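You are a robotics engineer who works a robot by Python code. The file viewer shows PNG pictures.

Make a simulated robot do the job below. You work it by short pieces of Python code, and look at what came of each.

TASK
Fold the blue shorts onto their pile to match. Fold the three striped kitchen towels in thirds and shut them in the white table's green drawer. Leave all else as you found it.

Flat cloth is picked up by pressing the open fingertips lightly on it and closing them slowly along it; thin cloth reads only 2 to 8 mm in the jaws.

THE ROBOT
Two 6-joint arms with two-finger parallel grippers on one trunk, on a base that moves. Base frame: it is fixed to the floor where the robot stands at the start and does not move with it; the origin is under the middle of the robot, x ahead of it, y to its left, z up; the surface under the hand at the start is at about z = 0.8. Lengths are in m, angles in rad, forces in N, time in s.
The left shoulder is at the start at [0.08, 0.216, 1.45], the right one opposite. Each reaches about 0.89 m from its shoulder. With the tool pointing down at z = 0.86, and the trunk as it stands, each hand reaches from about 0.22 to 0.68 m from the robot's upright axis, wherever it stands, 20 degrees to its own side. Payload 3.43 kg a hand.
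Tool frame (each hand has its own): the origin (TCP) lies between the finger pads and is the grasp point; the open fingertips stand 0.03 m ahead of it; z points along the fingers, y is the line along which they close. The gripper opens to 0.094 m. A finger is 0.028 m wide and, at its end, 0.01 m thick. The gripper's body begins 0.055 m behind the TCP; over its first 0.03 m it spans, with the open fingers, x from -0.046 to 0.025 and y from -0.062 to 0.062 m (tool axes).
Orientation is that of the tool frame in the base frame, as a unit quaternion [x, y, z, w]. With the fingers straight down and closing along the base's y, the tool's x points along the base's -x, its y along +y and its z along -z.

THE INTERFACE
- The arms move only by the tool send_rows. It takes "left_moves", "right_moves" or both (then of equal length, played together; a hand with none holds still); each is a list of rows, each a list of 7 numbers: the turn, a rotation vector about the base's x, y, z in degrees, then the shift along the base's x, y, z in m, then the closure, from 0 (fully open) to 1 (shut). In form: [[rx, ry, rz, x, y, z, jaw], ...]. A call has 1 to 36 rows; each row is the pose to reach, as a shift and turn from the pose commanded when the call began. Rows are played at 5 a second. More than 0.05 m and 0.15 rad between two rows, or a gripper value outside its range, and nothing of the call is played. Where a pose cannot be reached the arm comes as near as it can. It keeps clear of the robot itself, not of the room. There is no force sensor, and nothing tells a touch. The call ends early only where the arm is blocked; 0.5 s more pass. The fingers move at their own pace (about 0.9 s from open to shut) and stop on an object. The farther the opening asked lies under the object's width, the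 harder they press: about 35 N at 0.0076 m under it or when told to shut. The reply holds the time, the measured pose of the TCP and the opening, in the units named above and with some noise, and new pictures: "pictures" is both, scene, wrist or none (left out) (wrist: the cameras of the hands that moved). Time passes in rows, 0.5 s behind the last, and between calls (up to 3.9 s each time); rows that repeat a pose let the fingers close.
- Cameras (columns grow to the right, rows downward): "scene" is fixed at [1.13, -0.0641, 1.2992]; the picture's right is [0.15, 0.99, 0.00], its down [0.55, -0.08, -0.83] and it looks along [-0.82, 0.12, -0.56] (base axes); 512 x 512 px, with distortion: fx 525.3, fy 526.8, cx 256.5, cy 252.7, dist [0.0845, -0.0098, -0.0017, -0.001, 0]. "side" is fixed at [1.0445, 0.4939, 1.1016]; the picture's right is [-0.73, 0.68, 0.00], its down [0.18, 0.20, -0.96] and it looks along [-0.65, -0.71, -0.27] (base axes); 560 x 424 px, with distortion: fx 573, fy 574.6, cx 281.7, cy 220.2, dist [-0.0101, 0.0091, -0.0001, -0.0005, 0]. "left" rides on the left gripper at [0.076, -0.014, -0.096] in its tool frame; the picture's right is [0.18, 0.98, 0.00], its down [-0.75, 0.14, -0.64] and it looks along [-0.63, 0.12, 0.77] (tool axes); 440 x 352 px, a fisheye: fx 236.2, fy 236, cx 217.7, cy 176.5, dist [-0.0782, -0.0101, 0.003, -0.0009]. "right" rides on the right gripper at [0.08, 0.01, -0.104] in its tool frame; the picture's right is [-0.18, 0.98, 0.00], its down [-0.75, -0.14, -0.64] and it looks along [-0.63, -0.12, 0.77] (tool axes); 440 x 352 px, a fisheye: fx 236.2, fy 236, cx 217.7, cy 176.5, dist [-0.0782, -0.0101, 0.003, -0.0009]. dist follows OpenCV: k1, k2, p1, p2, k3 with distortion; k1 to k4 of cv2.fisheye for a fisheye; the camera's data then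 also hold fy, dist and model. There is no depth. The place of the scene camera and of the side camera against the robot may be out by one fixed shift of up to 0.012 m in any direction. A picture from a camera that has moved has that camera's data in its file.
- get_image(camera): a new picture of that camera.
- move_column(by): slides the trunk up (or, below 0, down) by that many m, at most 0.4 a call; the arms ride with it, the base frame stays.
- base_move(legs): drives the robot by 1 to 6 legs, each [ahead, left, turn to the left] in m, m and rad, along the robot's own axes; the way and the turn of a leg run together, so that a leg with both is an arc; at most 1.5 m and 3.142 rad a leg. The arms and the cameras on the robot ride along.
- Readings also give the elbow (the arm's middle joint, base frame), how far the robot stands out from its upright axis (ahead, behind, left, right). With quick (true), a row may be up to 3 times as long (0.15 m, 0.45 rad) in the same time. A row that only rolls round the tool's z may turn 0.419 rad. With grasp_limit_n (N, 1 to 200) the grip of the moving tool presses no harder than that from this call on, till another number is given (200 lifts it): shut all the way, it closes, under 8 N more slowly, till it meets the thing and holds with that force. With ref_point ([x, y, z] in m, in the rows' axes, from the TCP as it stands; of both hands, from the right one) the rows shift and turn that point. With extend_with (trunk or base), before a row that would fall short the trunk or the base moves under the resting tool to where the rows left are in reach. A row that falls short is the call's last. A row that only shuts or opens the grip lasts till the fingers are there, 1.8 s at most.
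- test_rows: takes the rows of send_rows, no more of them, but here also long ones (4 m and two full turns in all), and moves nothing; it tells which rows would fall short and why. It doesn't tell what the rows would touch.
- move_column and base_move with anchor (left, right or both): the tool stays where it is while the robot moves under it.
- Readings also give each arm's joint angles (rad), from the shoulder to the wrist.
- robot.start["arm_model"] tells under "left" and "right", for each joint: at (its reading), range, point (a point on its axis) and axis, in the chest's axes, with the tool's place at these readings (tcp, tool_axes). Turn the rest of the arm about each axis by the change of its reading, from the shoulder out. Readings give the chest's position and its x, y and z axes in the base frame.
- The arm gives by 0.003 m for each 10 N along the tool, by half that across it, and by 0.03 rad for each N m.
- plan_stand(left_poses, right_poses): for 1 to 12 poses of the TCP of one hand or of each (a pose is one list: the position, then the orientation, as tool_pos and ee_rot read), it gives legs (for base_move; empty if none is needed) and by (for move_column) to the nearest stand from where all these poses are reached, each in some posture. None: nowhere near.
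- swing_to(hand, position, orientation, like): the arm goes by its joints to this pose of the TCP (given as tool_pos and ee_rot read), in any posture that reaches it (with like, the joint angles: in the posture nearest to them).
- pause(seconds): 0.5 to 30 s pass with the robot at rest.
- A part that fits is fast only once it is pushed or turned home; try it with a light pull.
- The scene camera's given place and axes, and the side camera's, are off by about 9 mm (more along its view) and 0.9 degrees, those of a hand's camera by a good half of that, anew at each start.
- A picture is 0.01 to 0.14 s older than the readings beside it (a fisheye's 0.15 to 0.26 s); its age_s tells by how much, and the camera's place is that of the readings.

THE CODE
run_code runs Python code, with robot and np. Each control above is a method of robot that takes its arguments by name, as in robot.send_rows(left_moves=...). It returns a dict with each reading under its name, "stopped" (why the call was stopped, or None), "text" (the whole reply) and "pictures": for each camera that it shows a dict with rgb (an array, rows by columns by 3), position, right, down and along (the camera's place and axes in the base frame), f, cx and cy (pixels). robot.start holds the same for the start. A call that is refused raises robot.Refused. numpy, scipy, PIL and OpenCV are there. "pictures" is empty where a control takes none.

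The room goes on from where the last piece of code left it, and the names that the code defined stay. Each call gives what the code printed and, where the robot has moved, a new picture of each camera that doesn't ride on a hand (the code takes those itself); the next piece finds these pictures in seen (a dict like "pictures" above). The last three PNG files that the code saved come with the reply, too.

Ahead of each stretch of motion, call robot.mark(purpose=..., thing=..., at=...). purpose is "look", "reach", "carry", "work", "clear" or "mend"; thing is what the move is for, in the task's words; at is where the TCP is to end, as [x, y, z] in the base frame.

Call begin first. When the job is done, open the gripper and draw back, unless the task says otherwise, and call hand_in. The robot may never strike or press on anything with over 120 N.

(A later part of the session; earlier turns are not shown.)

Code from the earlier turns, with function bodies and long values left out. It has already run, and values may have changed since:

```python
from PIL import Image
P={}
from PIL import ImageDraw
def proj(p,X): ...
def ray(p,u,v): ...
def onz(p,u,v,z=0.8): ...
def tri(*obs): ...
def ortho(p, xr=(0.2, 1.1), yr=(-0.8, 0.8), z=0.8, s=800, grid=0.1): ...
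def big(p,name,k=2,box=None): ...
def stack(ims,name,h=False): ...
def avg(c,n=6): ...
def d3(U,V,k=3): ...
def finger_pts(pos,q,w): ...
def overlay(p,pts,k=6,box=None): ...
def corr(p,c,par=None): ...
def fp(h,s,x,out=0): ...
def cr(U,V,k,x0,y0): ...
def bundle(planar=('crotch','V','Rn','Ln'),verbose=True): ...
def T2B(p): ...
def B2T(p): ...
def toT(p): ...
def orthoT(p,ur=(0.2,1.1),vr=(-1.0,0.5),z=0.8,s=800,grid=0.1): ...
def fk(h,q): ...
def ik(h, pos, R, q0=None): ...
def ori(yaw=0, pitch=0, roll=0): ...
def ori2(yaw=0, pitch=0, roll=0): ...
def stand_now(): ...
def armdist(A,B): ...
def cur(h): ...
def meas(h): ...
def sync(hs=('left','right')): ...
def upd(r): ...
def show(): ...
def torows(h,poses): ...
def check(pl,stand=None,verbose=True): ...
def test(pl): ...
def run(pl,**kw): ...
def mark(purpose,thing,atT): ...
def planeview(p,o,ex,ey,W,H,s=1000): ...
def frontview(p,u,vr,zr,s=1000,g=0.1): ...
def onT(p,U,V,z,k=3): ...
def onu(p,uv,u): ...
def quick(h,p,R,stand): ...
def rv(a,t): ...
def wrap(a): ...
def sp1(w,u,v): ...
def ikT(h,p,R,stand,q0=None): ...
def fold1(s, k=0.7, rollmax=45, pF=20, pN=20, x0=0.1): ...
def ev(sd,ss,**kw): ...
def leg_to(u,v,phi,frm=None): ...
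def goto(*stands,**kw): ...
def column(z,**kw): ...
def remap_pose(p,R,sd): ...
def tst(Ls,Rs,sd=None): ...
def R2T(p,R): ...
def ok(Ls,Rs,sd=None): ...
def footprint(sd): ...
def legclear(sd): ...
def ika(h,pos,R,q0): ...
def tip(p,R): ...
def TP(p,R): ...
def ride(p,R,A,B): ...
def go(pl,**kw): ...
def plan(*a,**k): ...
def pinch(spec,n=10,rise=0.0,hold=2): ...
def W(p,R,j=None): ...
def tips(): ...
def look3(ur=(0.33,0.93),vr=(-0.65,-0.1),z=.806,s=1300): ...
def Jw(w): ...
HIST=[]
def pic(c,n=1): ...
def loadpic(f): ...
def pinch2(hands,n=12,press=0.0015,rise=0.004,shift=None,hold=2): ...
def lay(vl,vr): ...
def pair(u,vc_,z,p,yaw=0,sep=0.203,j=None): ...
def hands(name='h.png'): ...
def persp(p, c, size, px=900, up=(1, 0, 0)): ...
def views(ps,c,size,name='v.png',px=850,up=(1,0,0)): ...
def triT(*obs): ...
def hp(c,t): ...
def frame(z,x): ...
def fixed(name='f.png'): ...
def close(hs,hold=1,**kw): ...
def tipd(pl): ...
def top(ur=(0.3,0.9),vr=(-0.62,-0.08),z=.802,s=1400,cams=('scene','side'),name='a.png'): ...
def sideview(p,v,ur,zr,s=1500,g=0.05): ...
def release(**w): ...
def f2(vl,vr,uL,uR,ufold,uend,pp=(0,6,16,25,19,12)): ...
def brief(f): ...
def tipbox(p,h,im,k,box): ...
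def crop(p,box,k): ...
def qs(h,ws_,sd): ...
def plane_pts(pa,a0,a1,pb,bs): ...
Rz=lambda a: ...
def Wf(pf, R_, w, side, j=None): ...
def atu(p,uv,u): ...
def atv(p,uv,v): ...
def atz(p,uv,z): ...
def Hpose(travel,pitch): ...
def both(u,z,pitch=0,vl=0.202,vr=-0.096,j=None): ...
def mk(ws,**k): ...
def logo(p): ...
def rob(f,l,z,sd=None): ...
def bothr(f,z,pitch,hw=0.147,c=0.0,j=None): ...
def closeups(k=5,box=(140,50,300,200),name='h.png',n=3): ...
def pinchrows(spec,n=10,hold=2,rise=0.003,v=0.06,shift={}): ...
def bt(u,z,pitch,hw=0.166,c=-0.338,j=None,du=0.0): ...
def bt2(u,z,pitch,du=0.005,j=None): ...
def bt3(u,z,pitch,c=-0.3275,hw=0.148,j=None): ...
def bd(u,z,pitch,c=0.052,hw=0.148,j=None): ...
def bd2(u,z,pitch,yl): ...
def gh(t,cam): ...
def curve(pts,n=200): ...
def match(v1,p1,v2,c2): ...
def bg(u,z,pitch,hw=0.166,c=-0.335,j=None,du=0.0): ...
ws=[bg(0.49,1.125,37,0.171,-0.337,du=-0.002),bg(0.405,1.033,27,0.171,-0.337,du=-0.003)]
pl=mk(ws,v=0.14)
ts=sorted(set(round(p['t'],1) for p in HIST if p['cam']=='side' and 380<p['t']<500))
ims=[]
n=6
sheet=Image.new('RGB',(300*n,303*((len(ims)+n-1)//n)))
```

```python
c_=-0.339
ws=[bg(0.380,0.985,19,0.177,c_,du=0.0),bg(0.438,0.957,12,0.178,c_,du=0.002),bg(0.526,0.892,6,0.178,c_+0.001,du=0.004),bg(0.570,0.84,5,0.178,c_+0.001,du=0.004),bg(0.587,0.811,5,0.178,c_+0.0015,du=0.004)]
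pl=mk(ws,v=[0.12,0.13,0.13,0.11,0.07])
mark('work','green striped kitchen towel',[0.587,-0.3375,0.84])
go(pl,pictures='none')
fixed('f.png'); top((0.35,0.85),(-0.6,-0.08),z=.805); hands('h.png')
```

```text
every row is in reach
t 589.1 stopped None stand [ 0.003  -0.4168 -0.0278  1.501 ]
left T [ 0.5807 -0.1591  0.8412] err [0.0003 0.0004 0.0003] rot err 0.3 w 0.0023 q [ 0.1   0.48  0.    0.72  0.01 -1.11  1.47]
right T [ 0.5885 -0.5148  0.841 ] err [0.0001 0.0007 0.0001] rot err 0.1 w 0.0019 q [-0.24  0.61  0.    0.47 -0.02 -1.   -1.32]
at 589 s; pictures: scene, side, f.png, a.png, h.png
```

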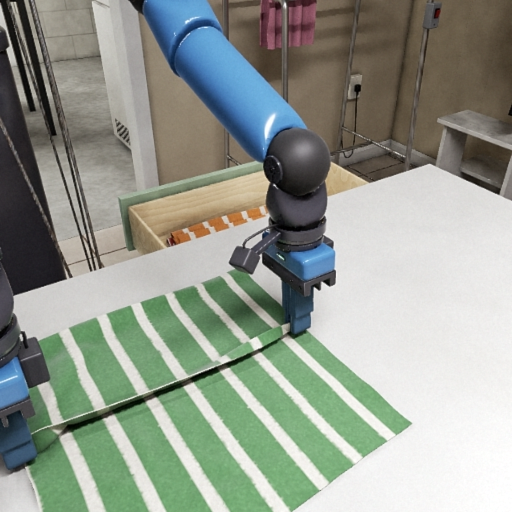

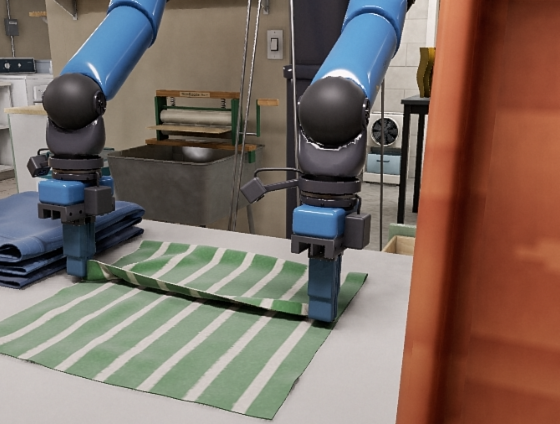

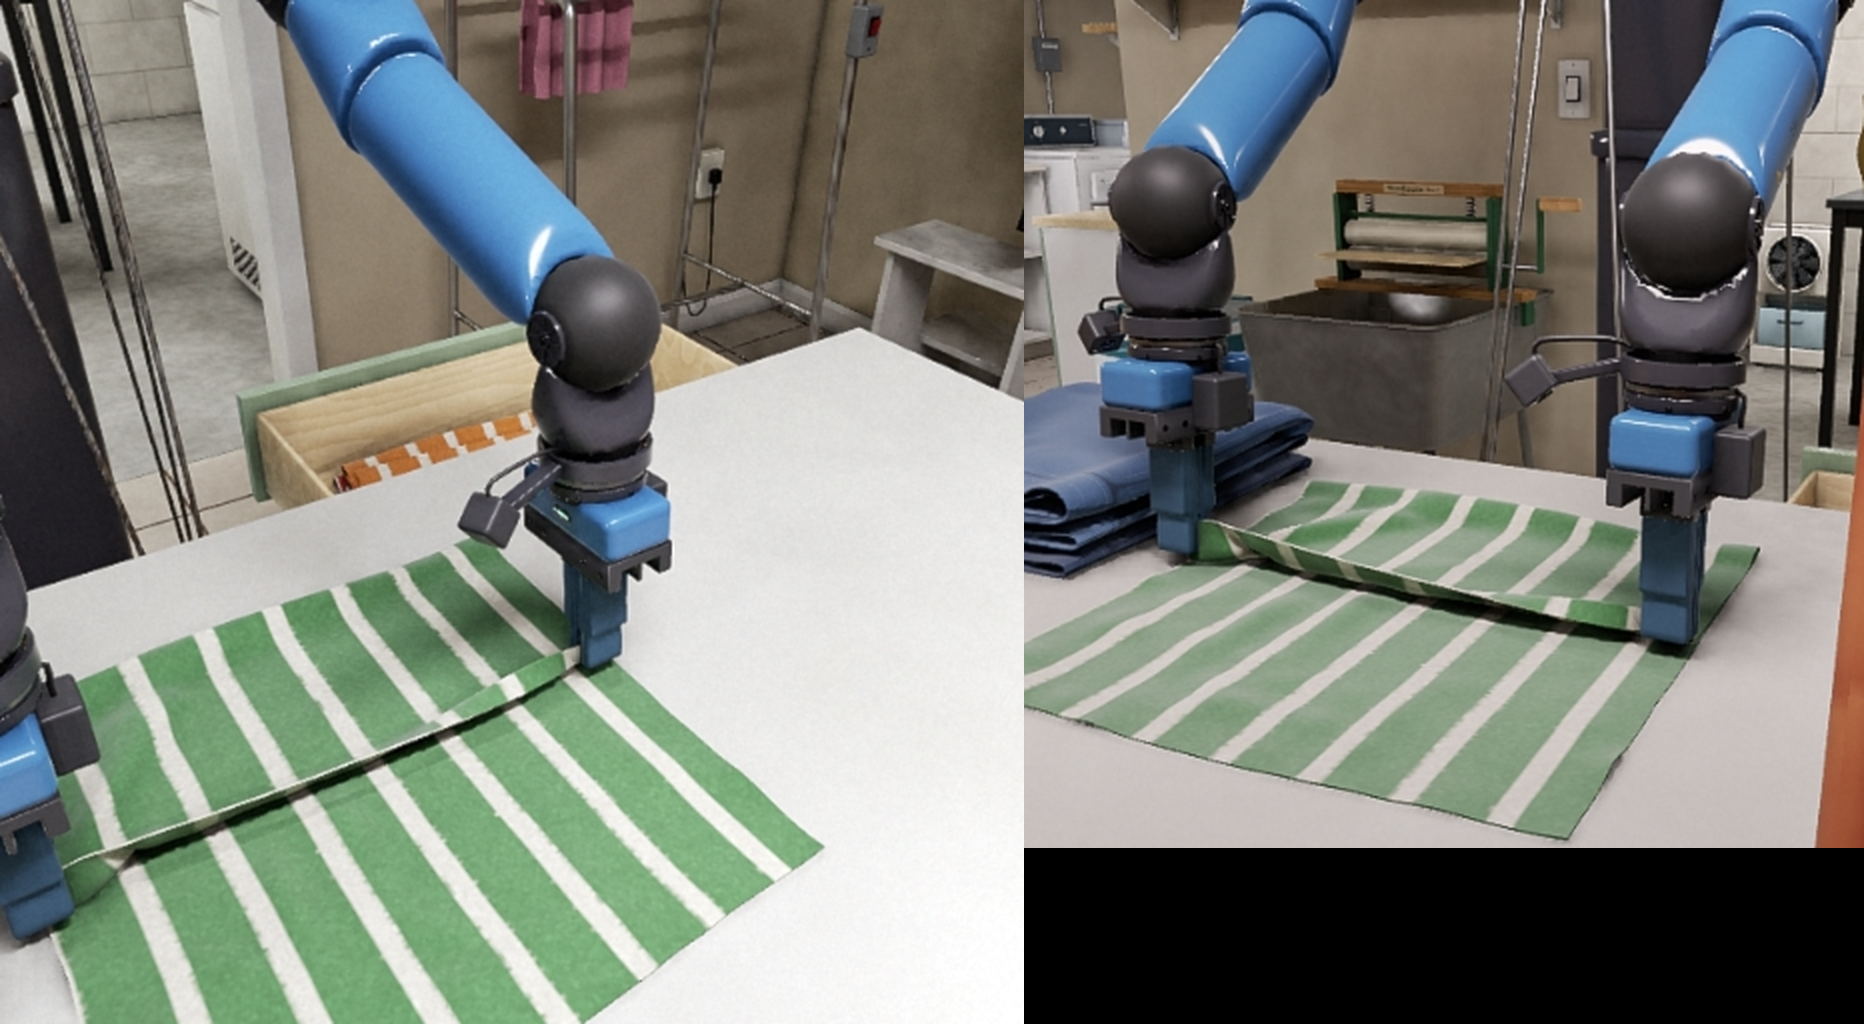

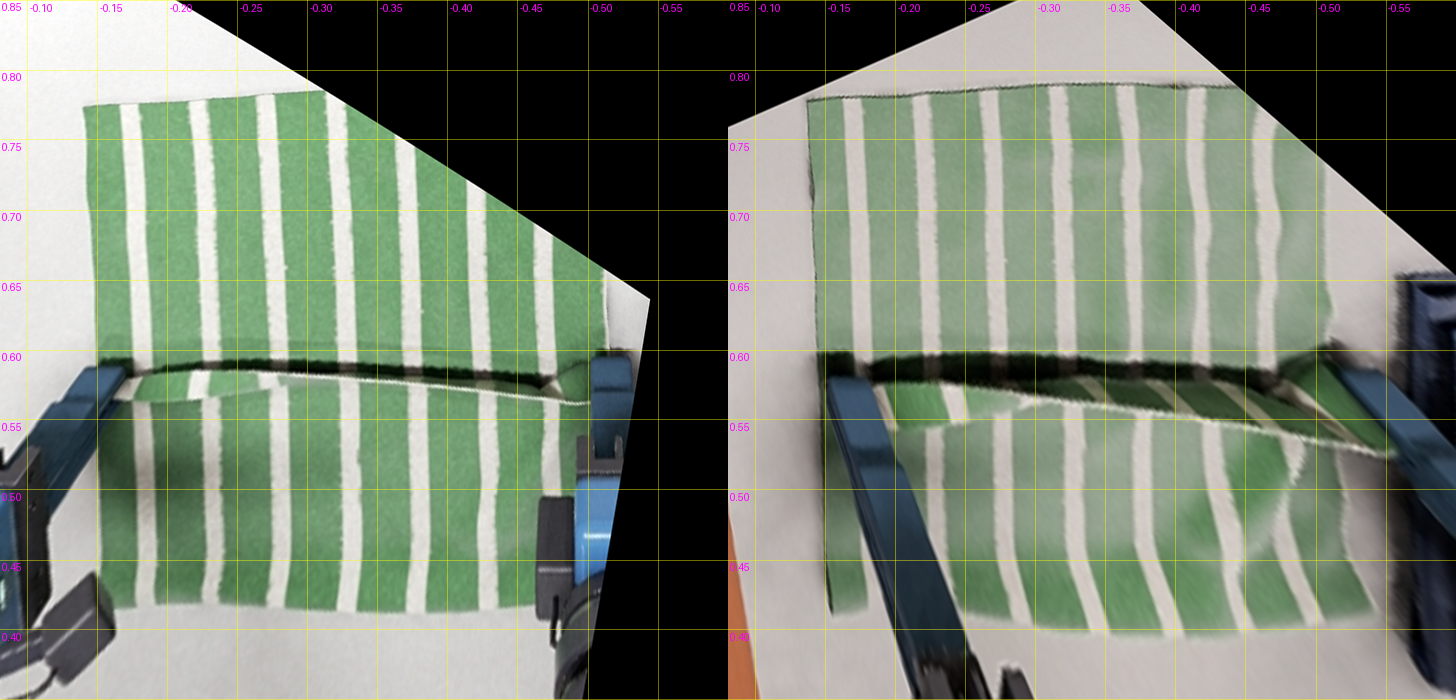

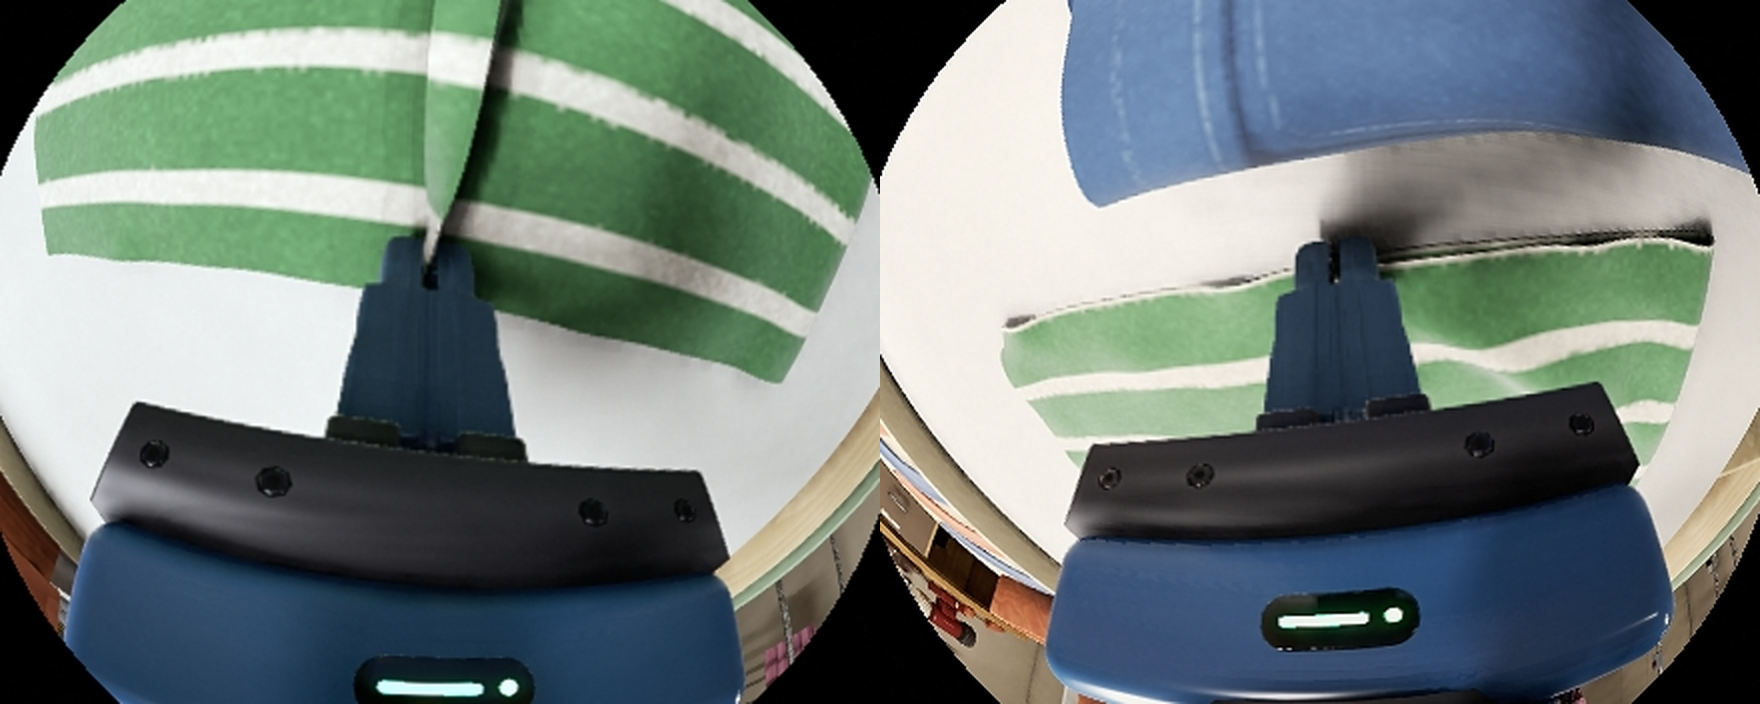

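```python
mark('clear','green striped kitchen towel',[0.60,-0.3375,0.905])
release(left=0.024,right=0.024)
ws=[bg(0.592,0.835,4,0.178,c_+0.0015,du=0.004),bg(0.605,0.880,2,0.176,c_+0.004,du=0.004,j=Jw(0.036))]
pl=mk(ws,v=[0.08,0.14]); go(pl,pictures='none')
fixed('f.png'); top((0.35,0.85),(-0.6,-0.08),z=.803)
stack([orthoT(pic(c,3),(0.35,0.85),(-0.6,-0.08),.803,1400,.05) for c in('left','right')],'b.png',True)
```

```text
t 590.5 stopped None stand [ 0.003  -0.4168 -0.0278  1.501 ]
left T [ 0.5797 -0.1586  0.8409] err [-0.0006  0.0009  0.    ] rot err 0.3 w 0.0243 q [ 0.1   0.48  0.    0.72  0.01 -1.12  1.47]
right T [ 0.5876 -0.5151  0.8409] err [-0.0008  0.0004  0.    ] rot err 0.1 w 0.0239 q [-0.24  0.61  0.    0.48 -0.02 -1.01 -1.32]
every row is in reach
t 592.1 stopped None stand [ 0.003  -0.4168 -0.0278  1.501 ]
left T [ 0.5989 -0.1585  0.9097] err [-0.0011  0.0005 -0.0003] rot err 0.3 w 0.0365 q [ 0.09  0.48  0.    0.95  0.   -1.39  1.48]
right T [ 0.6079 -0.5103  0.91  ] err [-0.      0.0007  0.    ] rot err 0.3 w 0.0357 q [-0.24  0.58  0.    0.78 -0.01 -1.32 -1.33]
at 592 s; pictures: scene, side, f.png, a.png, b.png
```

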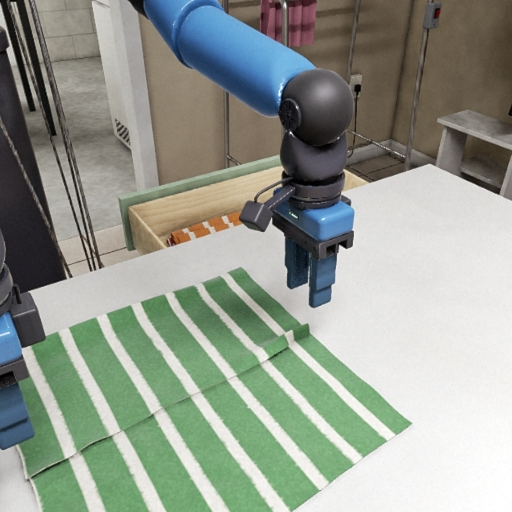

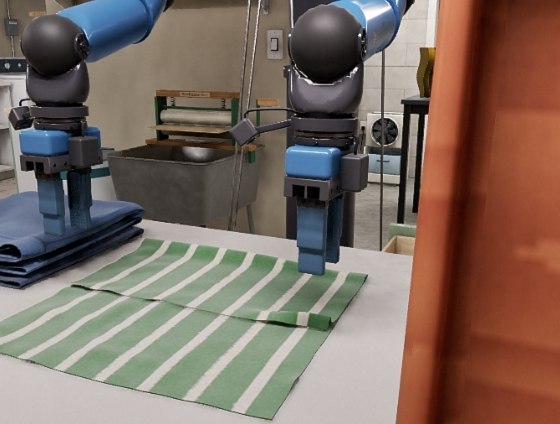

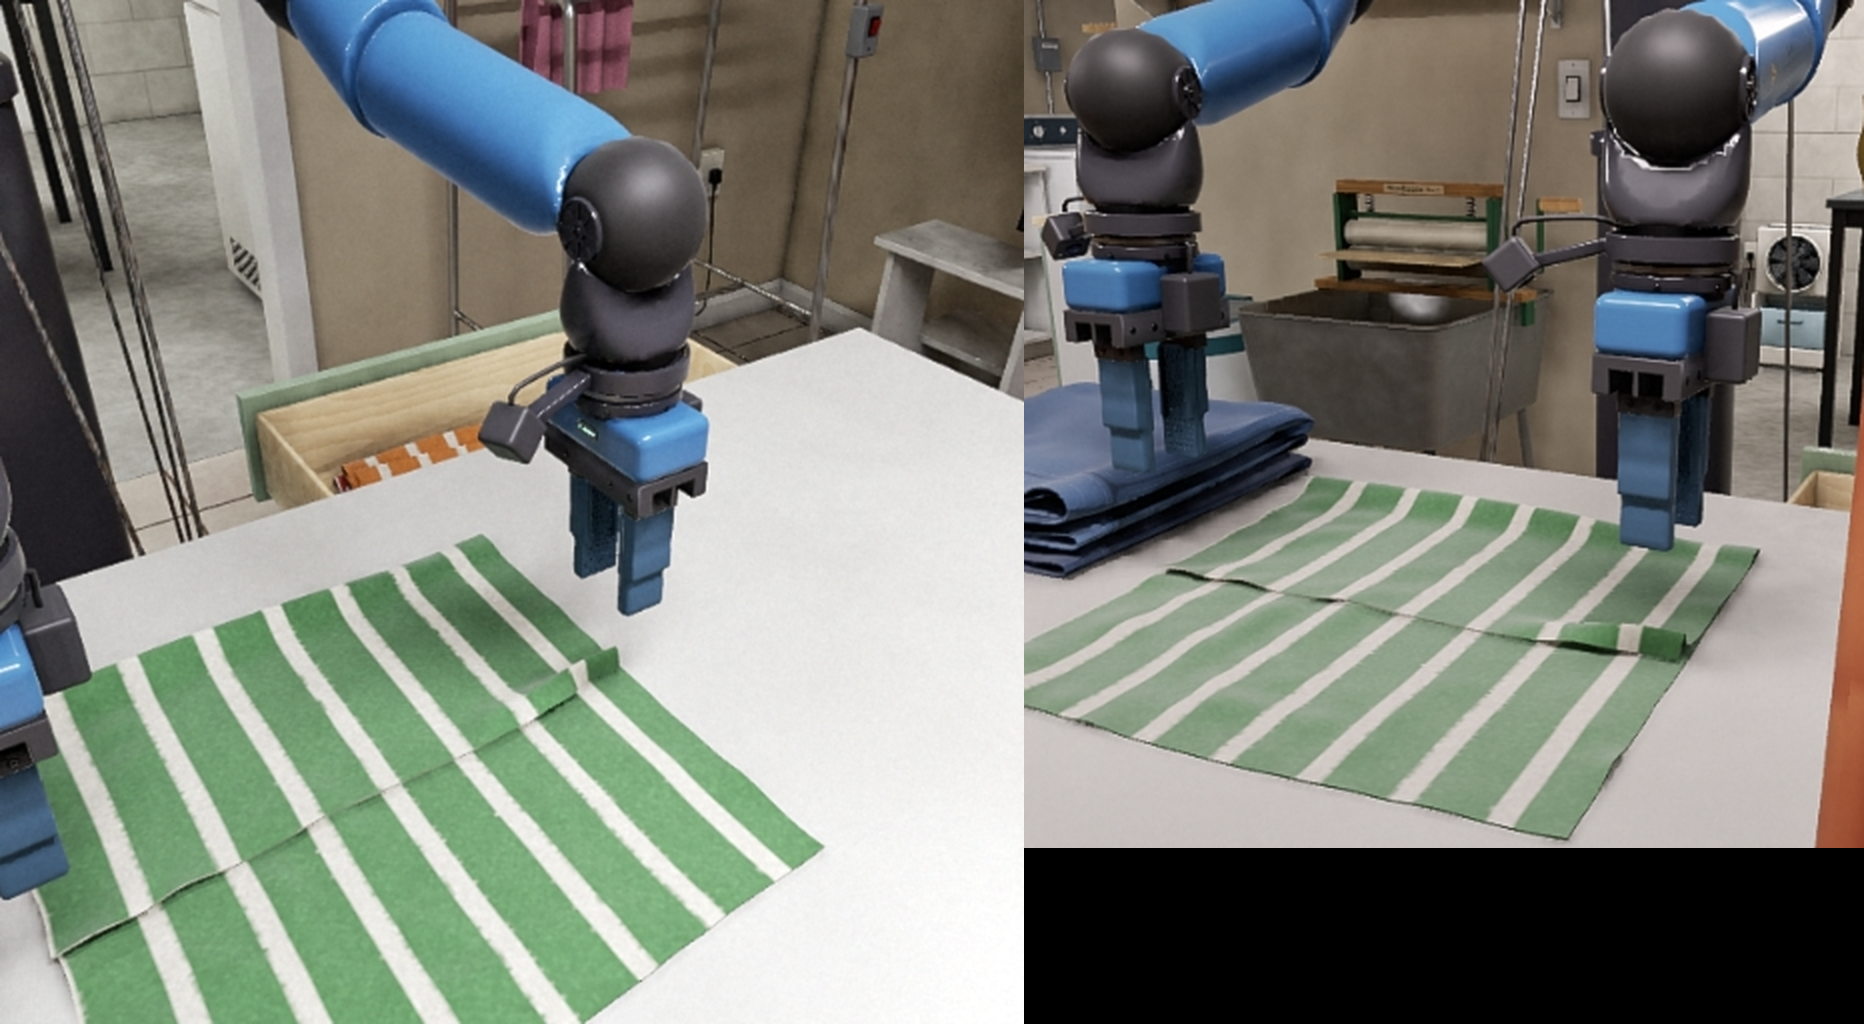

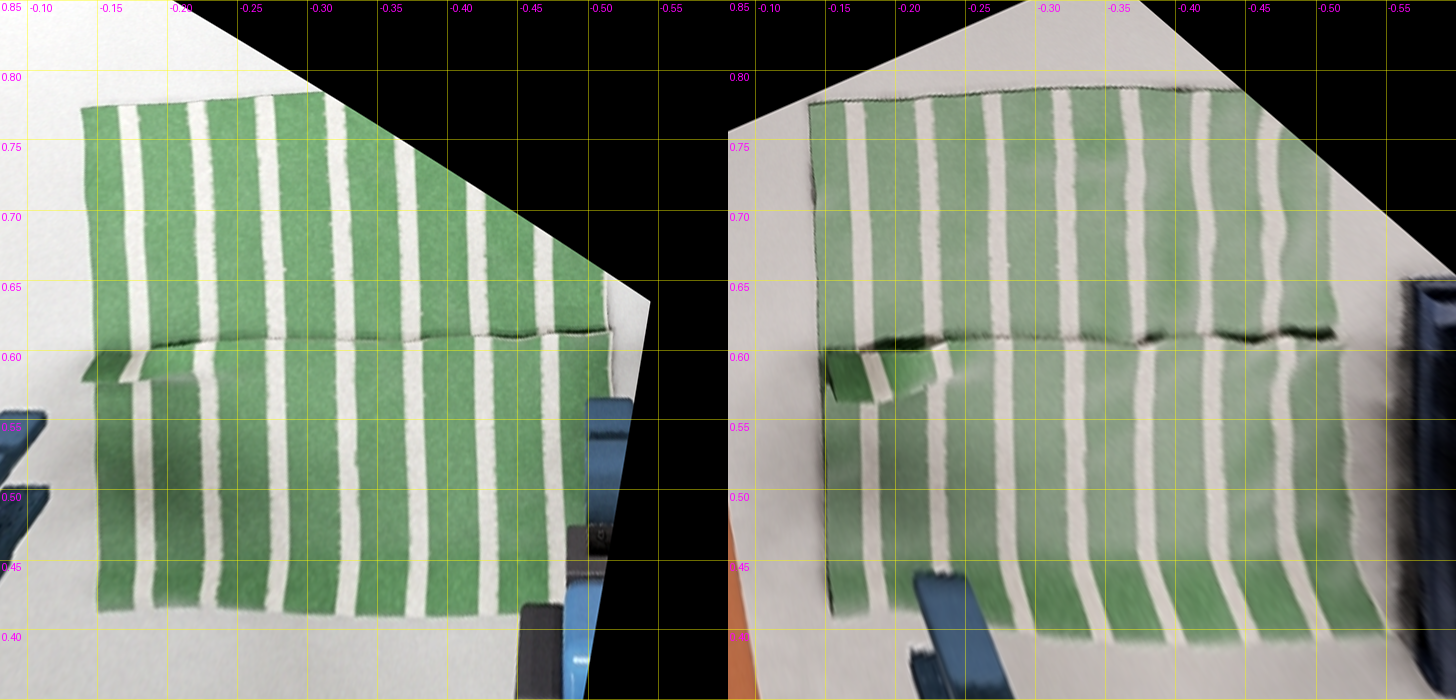

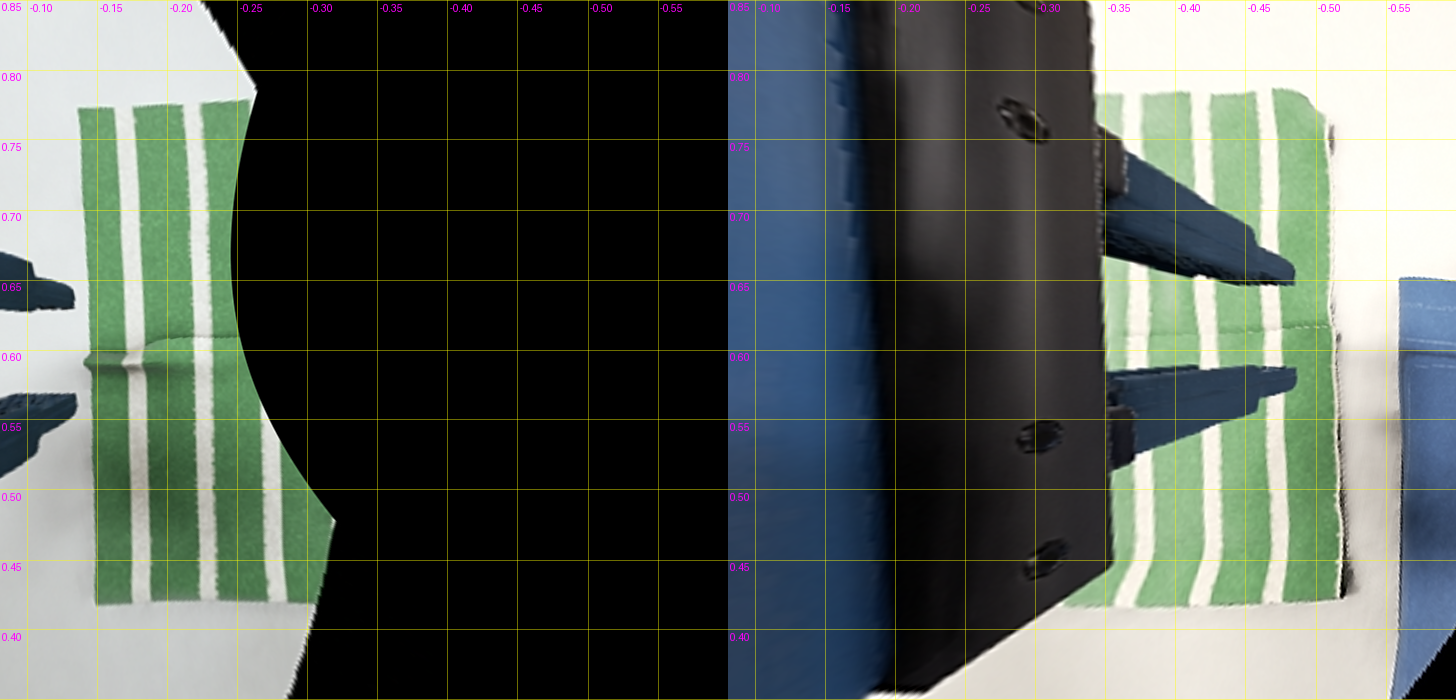

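```python
sd=np.array([0.125,-0.42,0,1.385])
Lp=W([0.762,-0.158,0.7998],ori(90,-1.5),Jw(0.036)); Rp=W([0.775,-0.474,0.7998],ori(90,-1.5),Jw(0.036))
print(tst([Lp],[Rp],sd)); qs('left',[Lp],sd); qs('right',[Rp],sd); print(legclear(sd))
Lq=W([0.723,-0.162,0.88],ori(90,2),Jw(0.036)); Rq=W([0.731,-0.514,0.88],ori(90,2),Jw(0.036))
print(tst([Lq],[Rq],sd)); qs('left',[Lq],sd); qs('right',[Rq],sd)
```

```text
right hand would fall short: row 1 (row 1: the arm is stretched; short by 0.017 m and 0.017 rad; the last pose is in reach with the trunk moved by -0.15 m; with extend_with the robot looks for a place from which the rows are in reach)
left [ 0.762 -0.158  0.8  ] [ 0.08  0.69  0.    0.69 -0.   -1.41  1.49] 0.0 elbow [ 0.46 -0.18  1.13]
right [ 0.775 -0.474  0.8  ] [-0.27  0.87  0.    0.37  0.01 -1.26 -1.3 ] 0.012 elbow [ 0.49 -0.55  1.18]
0.15595671396635577
every row is in reach
left [ 0.723 -0.162  0.88 ] [ 0.08  0.46  0.    1.34  0.   -1.77  1.49] 0.0 elbow [ 0.4  -0.19  1.08]
right [ 0.731 -0.514  0.88 ] [-0.23  0.52  0.    1.24 -0.01 -1.73 -1.34] 0.0 elbow [ 0.41 -0.59  1.09]
at 592 s; pictures: scene, side
```

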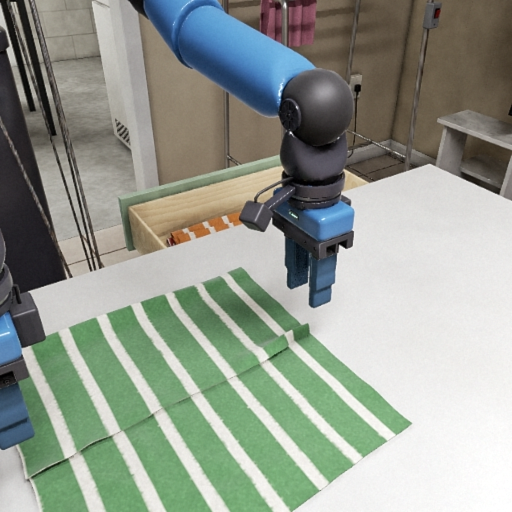

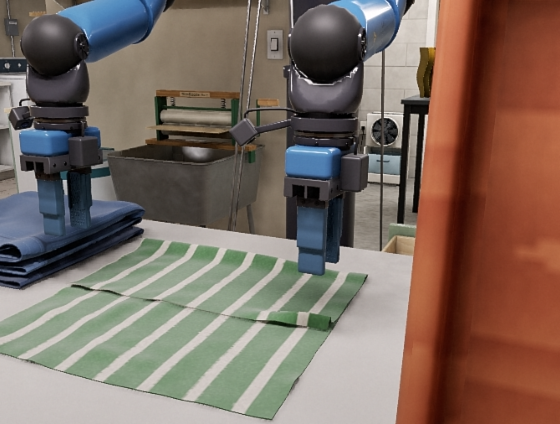

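```python
def bf(u,z,pitch,vl=-0.160,vr=-0.474,du=0.006,j=None): return W([u-du,vl,z],ori(90,pitch),j), W([u+du,vr,z],ori(90,pitch),j)
path=[bf(0.769,0.7998,-1.5),bf(0.745,0.845,2),bf(0.70,0.903,10),bf(0.61,0.953,22),bf(0.525,0.917,20),bf(0.467,0.855,17),bf(0.447,0.818,16),bf(0.47,0.88,14)]
for cz in (1.37,1.355,1.34):
    sd=np.array([0.128,-0.413,0,cz])
    print(cz,tst([(*p[0][:2],0.6) for p in path],[(*p[1][:2],0.6) for p in path],sd),legclear(sd))
sd=np.array([0.128,-0.413,0,1.355]); qs('left',[p[0] for p in path],sd); qs('right',[p[1] for p in path],sd)
```

```text
1.37 every row is in reach 0.16010937083260574
1.355 every row is in reach 0.16010937083260574
1.34 every row is in reach 0.16010937083260574
left [ 0.763 -0.16   0.8  ] [ 0.07  0.64  0.    0.87 -0.   -1.55  1.5 ] 0.0 elbow [ 0.45 -0.18  1.09]
left [ 0.739 -0.16   0.845] [ 0.07  0.5   0.    1.27  0.   -1.73  1.5 ] 0.0 elbow [ 0.41 -0.18  1.05]
left [ 0.694 -0.16   0.903] [ 0.08  0.32  0.    1.73  0.02 -1.87  1.49] 0.0 elbow [ 0.35 -0.19  1.02]
left [ 0.604 -0.16   0.953] [ 0.12  0.02  0.    2.25  0.05 -1.89  1.47] 0.0 elbow [ 0.25 -0.19  0.99]
left [ 0.519 -0.16   0.917] [ 0.16 -0.24  0.    2.4   0.06 -1.81  1.43] 0.0 elbow [ 0.16 -0.21  0.99]
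left [ 0.461 -0.16   0.855] [ 0.2  -0.45  0.    2.35  0.06 -1.61  1.38] 0.0 elbow [ 0.09 -0.22  1.01]
left [ 0.441 -0.16   0.818] [ 0.22 -0.52  0.    2.27  0.06 -1.48  1.36] 0.0 elbow [ 0.06 -0.23  1.02]
left [ 0.464 -0.16   0.88 ] [ 0.19 -0.38  0.    2.39  0.05 -1.78  1.4 ] 0.0 elbow [ 0.11 -0.22  1.  ]
right [ 0.775 -0.474  0.8  ] [-0.26  0.82  0.    0.54  0.01 -1.39 -1.31] 0.0 elbow [ 0.49 -0.55  1.14]
right [ 0.751 -0.474  0.845] [-0.28  0.61  0.    1.08 -0.01 -1.66 -1.29] 0.0 elbow [ 0.44 -0.56  1.08]
right [ 0.706 -0.474  0.903] [-0.33  0.41  0.    1.58 -0.06 -1.83 -1.26] 0.0 elbow [ 0.38 -0.57  1.04]
right [ 0.616 -0.474  0.953] [-0.45  0.13  0.    2.11 -0.17 -1.89 -1.21] 0.0 elbow [ 0.28 -0.59  1.  ]
right [ 0.531 -0.474  0.917] [-0.57 -0.09  0.    2.25 -0.19 -1.86 -1.09] 0.0 elbow [ 0.21 -0.63  0.99]
right [ 0.473 -0.474  0.855] [-0.67 -0.26  0.    2.22 -0.18 -1.71 -0.95] 0.0 elbow [ 0.16 -0.66  1.  ]
right [ 0.453 -0.474  0.818] [-0.71 -0.32  0.    2.15 -0.18 -1.61 -0.89] 0.0 elbow [ 0.15 -0.68  1.  ]
right [ 0.476 -0.474  0.88 ] [-0.63 -0.2   0.    2.26 -0.15 -1.85 -1.  ] 0.0 elbow [ 0.18 -0.65  0.99]
at 592 s; pictures: scene, side
```

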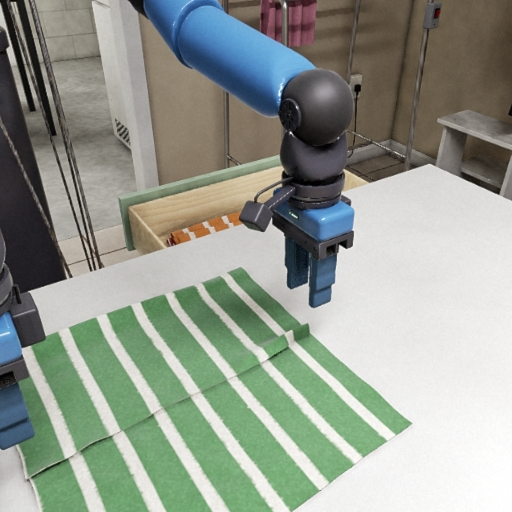

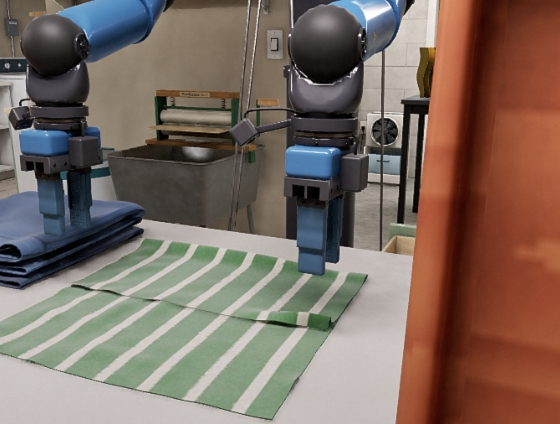

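```python
mark('reach','green striped kitchen towel',[0.77,-0.32,0.83])
goto((0.127,-0.417,0))
column(1.36,anchor='both')
for c in('left','right'): P[c]=pic(c,5)
stack([orthoT(P['left'],(0.70,0.83),(-0.24,-0.10),.802,5000,.01),orthoT(P['right'],(0.70,0.83),(-0.55,-0.41),.802,5000,.01)],'b.png',True)
top((0.68,0.83),(-0.32,-0.10),z=.802,s=3500)
```

```text
[[0.12404397577652672, -0.00017153527047112122, 0.00048541236457916304]] None
t 594.5 stopped None stand [ 0.1258 -0.4163  0.0295  1.5009]
left T [ 0.7251 -0.1587  0.9087] err [0. 0. 0.] rot err 0.0 w 0.0365 q [ 0.09  0.48  0.    0.94  0.   -1.39  1.48]
right T [ 0.7332 -0.5107  0.9094] err [0. 0. 0.] rot err 0.0 w 0.0357 q [-0.24  0.58  0.    0.78 -0.01 -1.32 -1.33]
t 597.0 stopped None stand [ 0.1257 -0.4163  0.0295  1.3617]
left T [ 0.7245 -0.1585  0.9105] err [0. 0. 0.] rot err 0.0 w 0.0365 q [ 0.09  0.47  0.    1.41  0.   -1.84  1.48]
right T [ 0.7325 -0.5107  0.9112] err [0. 0. 0.] rot err 0.0 w 0.0357 q [-0.24  0.53  0.    1.31 -0.01 -1.8  -1.34]
at 597 s; pictures: scene, side, b.png, a.png
```

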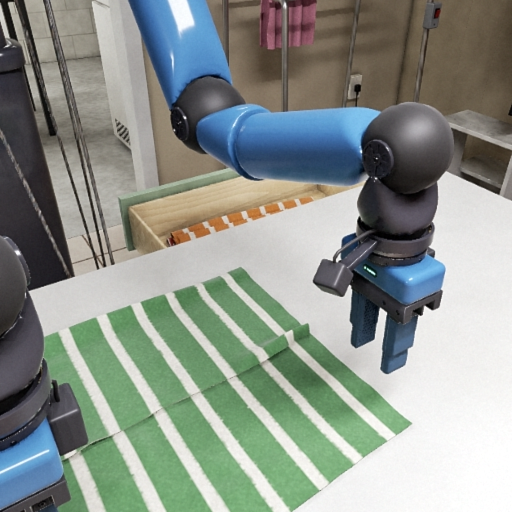

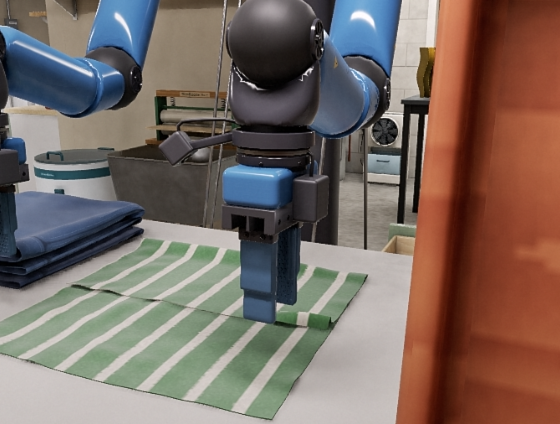

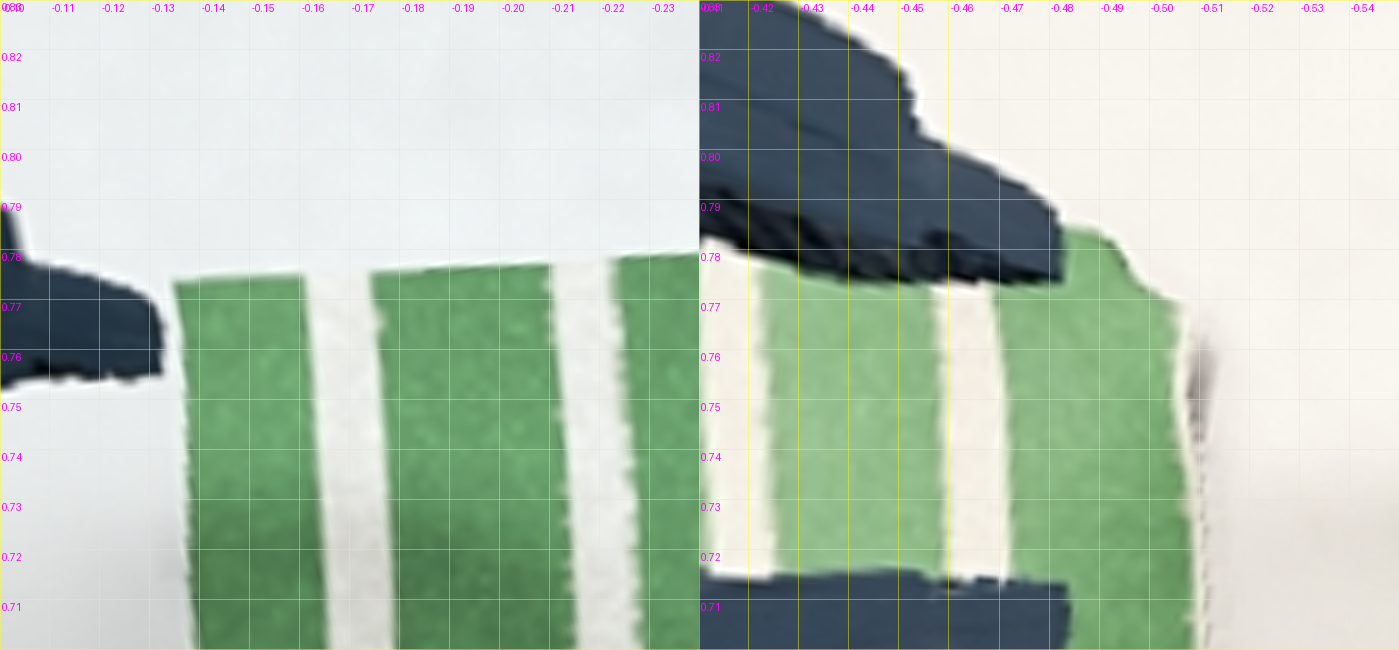

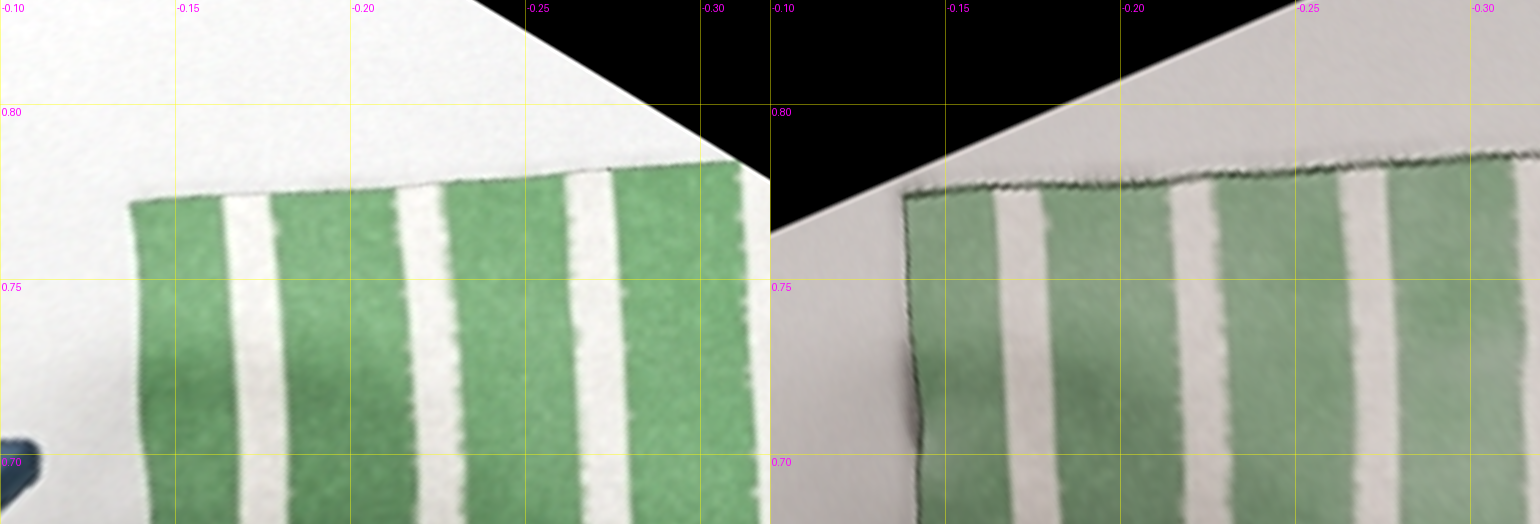

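```python
Rp_=ori(90,-1.5)
tL=np.array([0.760,-0.154,0.7998]); tR=np.array([0.771,-0.470,0.7998])
pl=plan(L=[W(tL+[0,0,0.022],Rp_)],R=[W(tR+[0,0,0.022],Rp_)],v=0.12)
ok=go(pl,pictures='none')
if ok:
    for c in('left','right'): P[c]=pic(c,3)
    ims=[]
    for h,t_,vr in(('left',tL,(-0.22,-0.08)),('right',tR,(-0.54,-0.40))):
        im=orthoT(P[h],(0.70,0.83),vr,.802,5000,.01); d=ImageDraw.Draw(im)
        for s_ in(-1,1):
            u0,u1=t_[0]+s_*.018,t_[0]+s_*.028
            d.rectangle([(vr[1]-t_[1]-.014)*5000,(0.83-max(u0,u1))*5000,(vr[1]-t_[1]+.014)*5000,(0.83-min(u0,u1))*5000],outline=(255,0,0))
        ims.append(im)
    stack(ims,'b.png',True)
```

```text
every row is in reach
t 599.4 stopped None stand [ 0.1257 -0.4163  0.0295  1.3617]
left T [ 0.7605 -0.1536  0.8507] err [-0.0003  0.0004 -0.0011] rot err 0.1 w 0.0365 q [ 0.09  0.62  0.    0.96 -0.   -1.61  1.48]
right T [ 0.772  -0.4698  0.8505] err [ 0.0002  0.0002 -0.0013] rot err 0.1 w 0.0357 q [-0.29  0.78  0.    0.66  0.01 -1.47 -1.29]
at 599 s; pictures: scene, side, b.png
```

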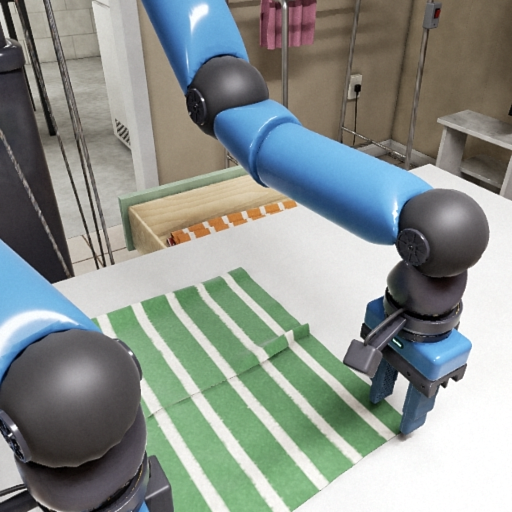

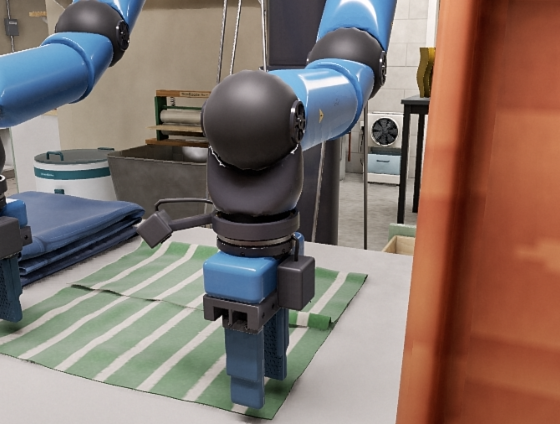

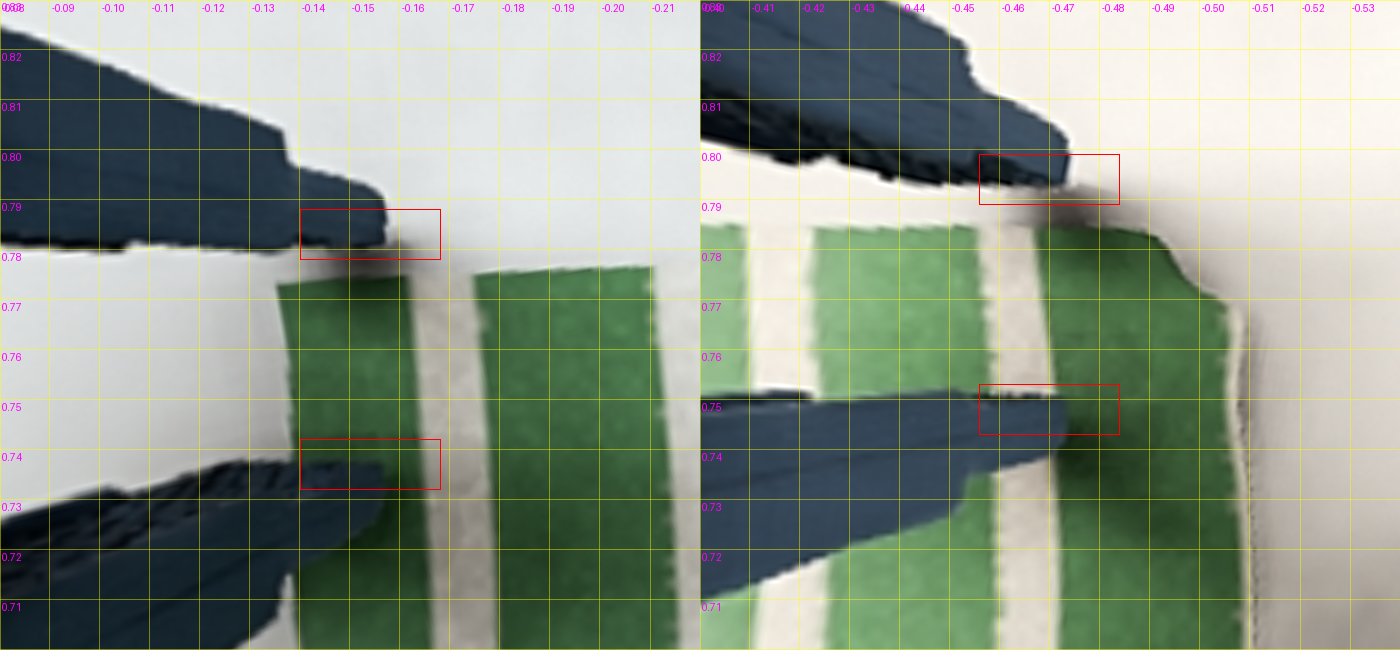

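```python
tL[2]=tR[2]=0.8000
pl=pinchrows({'left':(tL,Rp_),'right':(tR,Rp_)},n=9,shift={'left':[-0.005,0,0],'right':[-0.005,0,0]})
go(pl,pictures='none')
closeups(5,(140,50,300,200),'h.png',3); fixed('f.png')
```

```text
every row is in reach
t 606.0 stopped None stand [ 0.1257 -0.4163  0.0295  1.3617]
left T [ 0.7557 -0.1544  0.8319] err [-0.0001 -0.0004 -0.0011] rot err 0.1 w 0.0027 q [ 0.09  0.61  0.    0.92 -0.   -1.56  1.48]
right T [ 0.7689 -0.4695  0.8363] err [0.0021 0.0005 0.0033] rot err 0.3 w 0.003 q [-0.29  0.8   0.    0.59  0.   -1.41 -1.29]
at 606 s; pictures: scene, side, h.png, f.png
```

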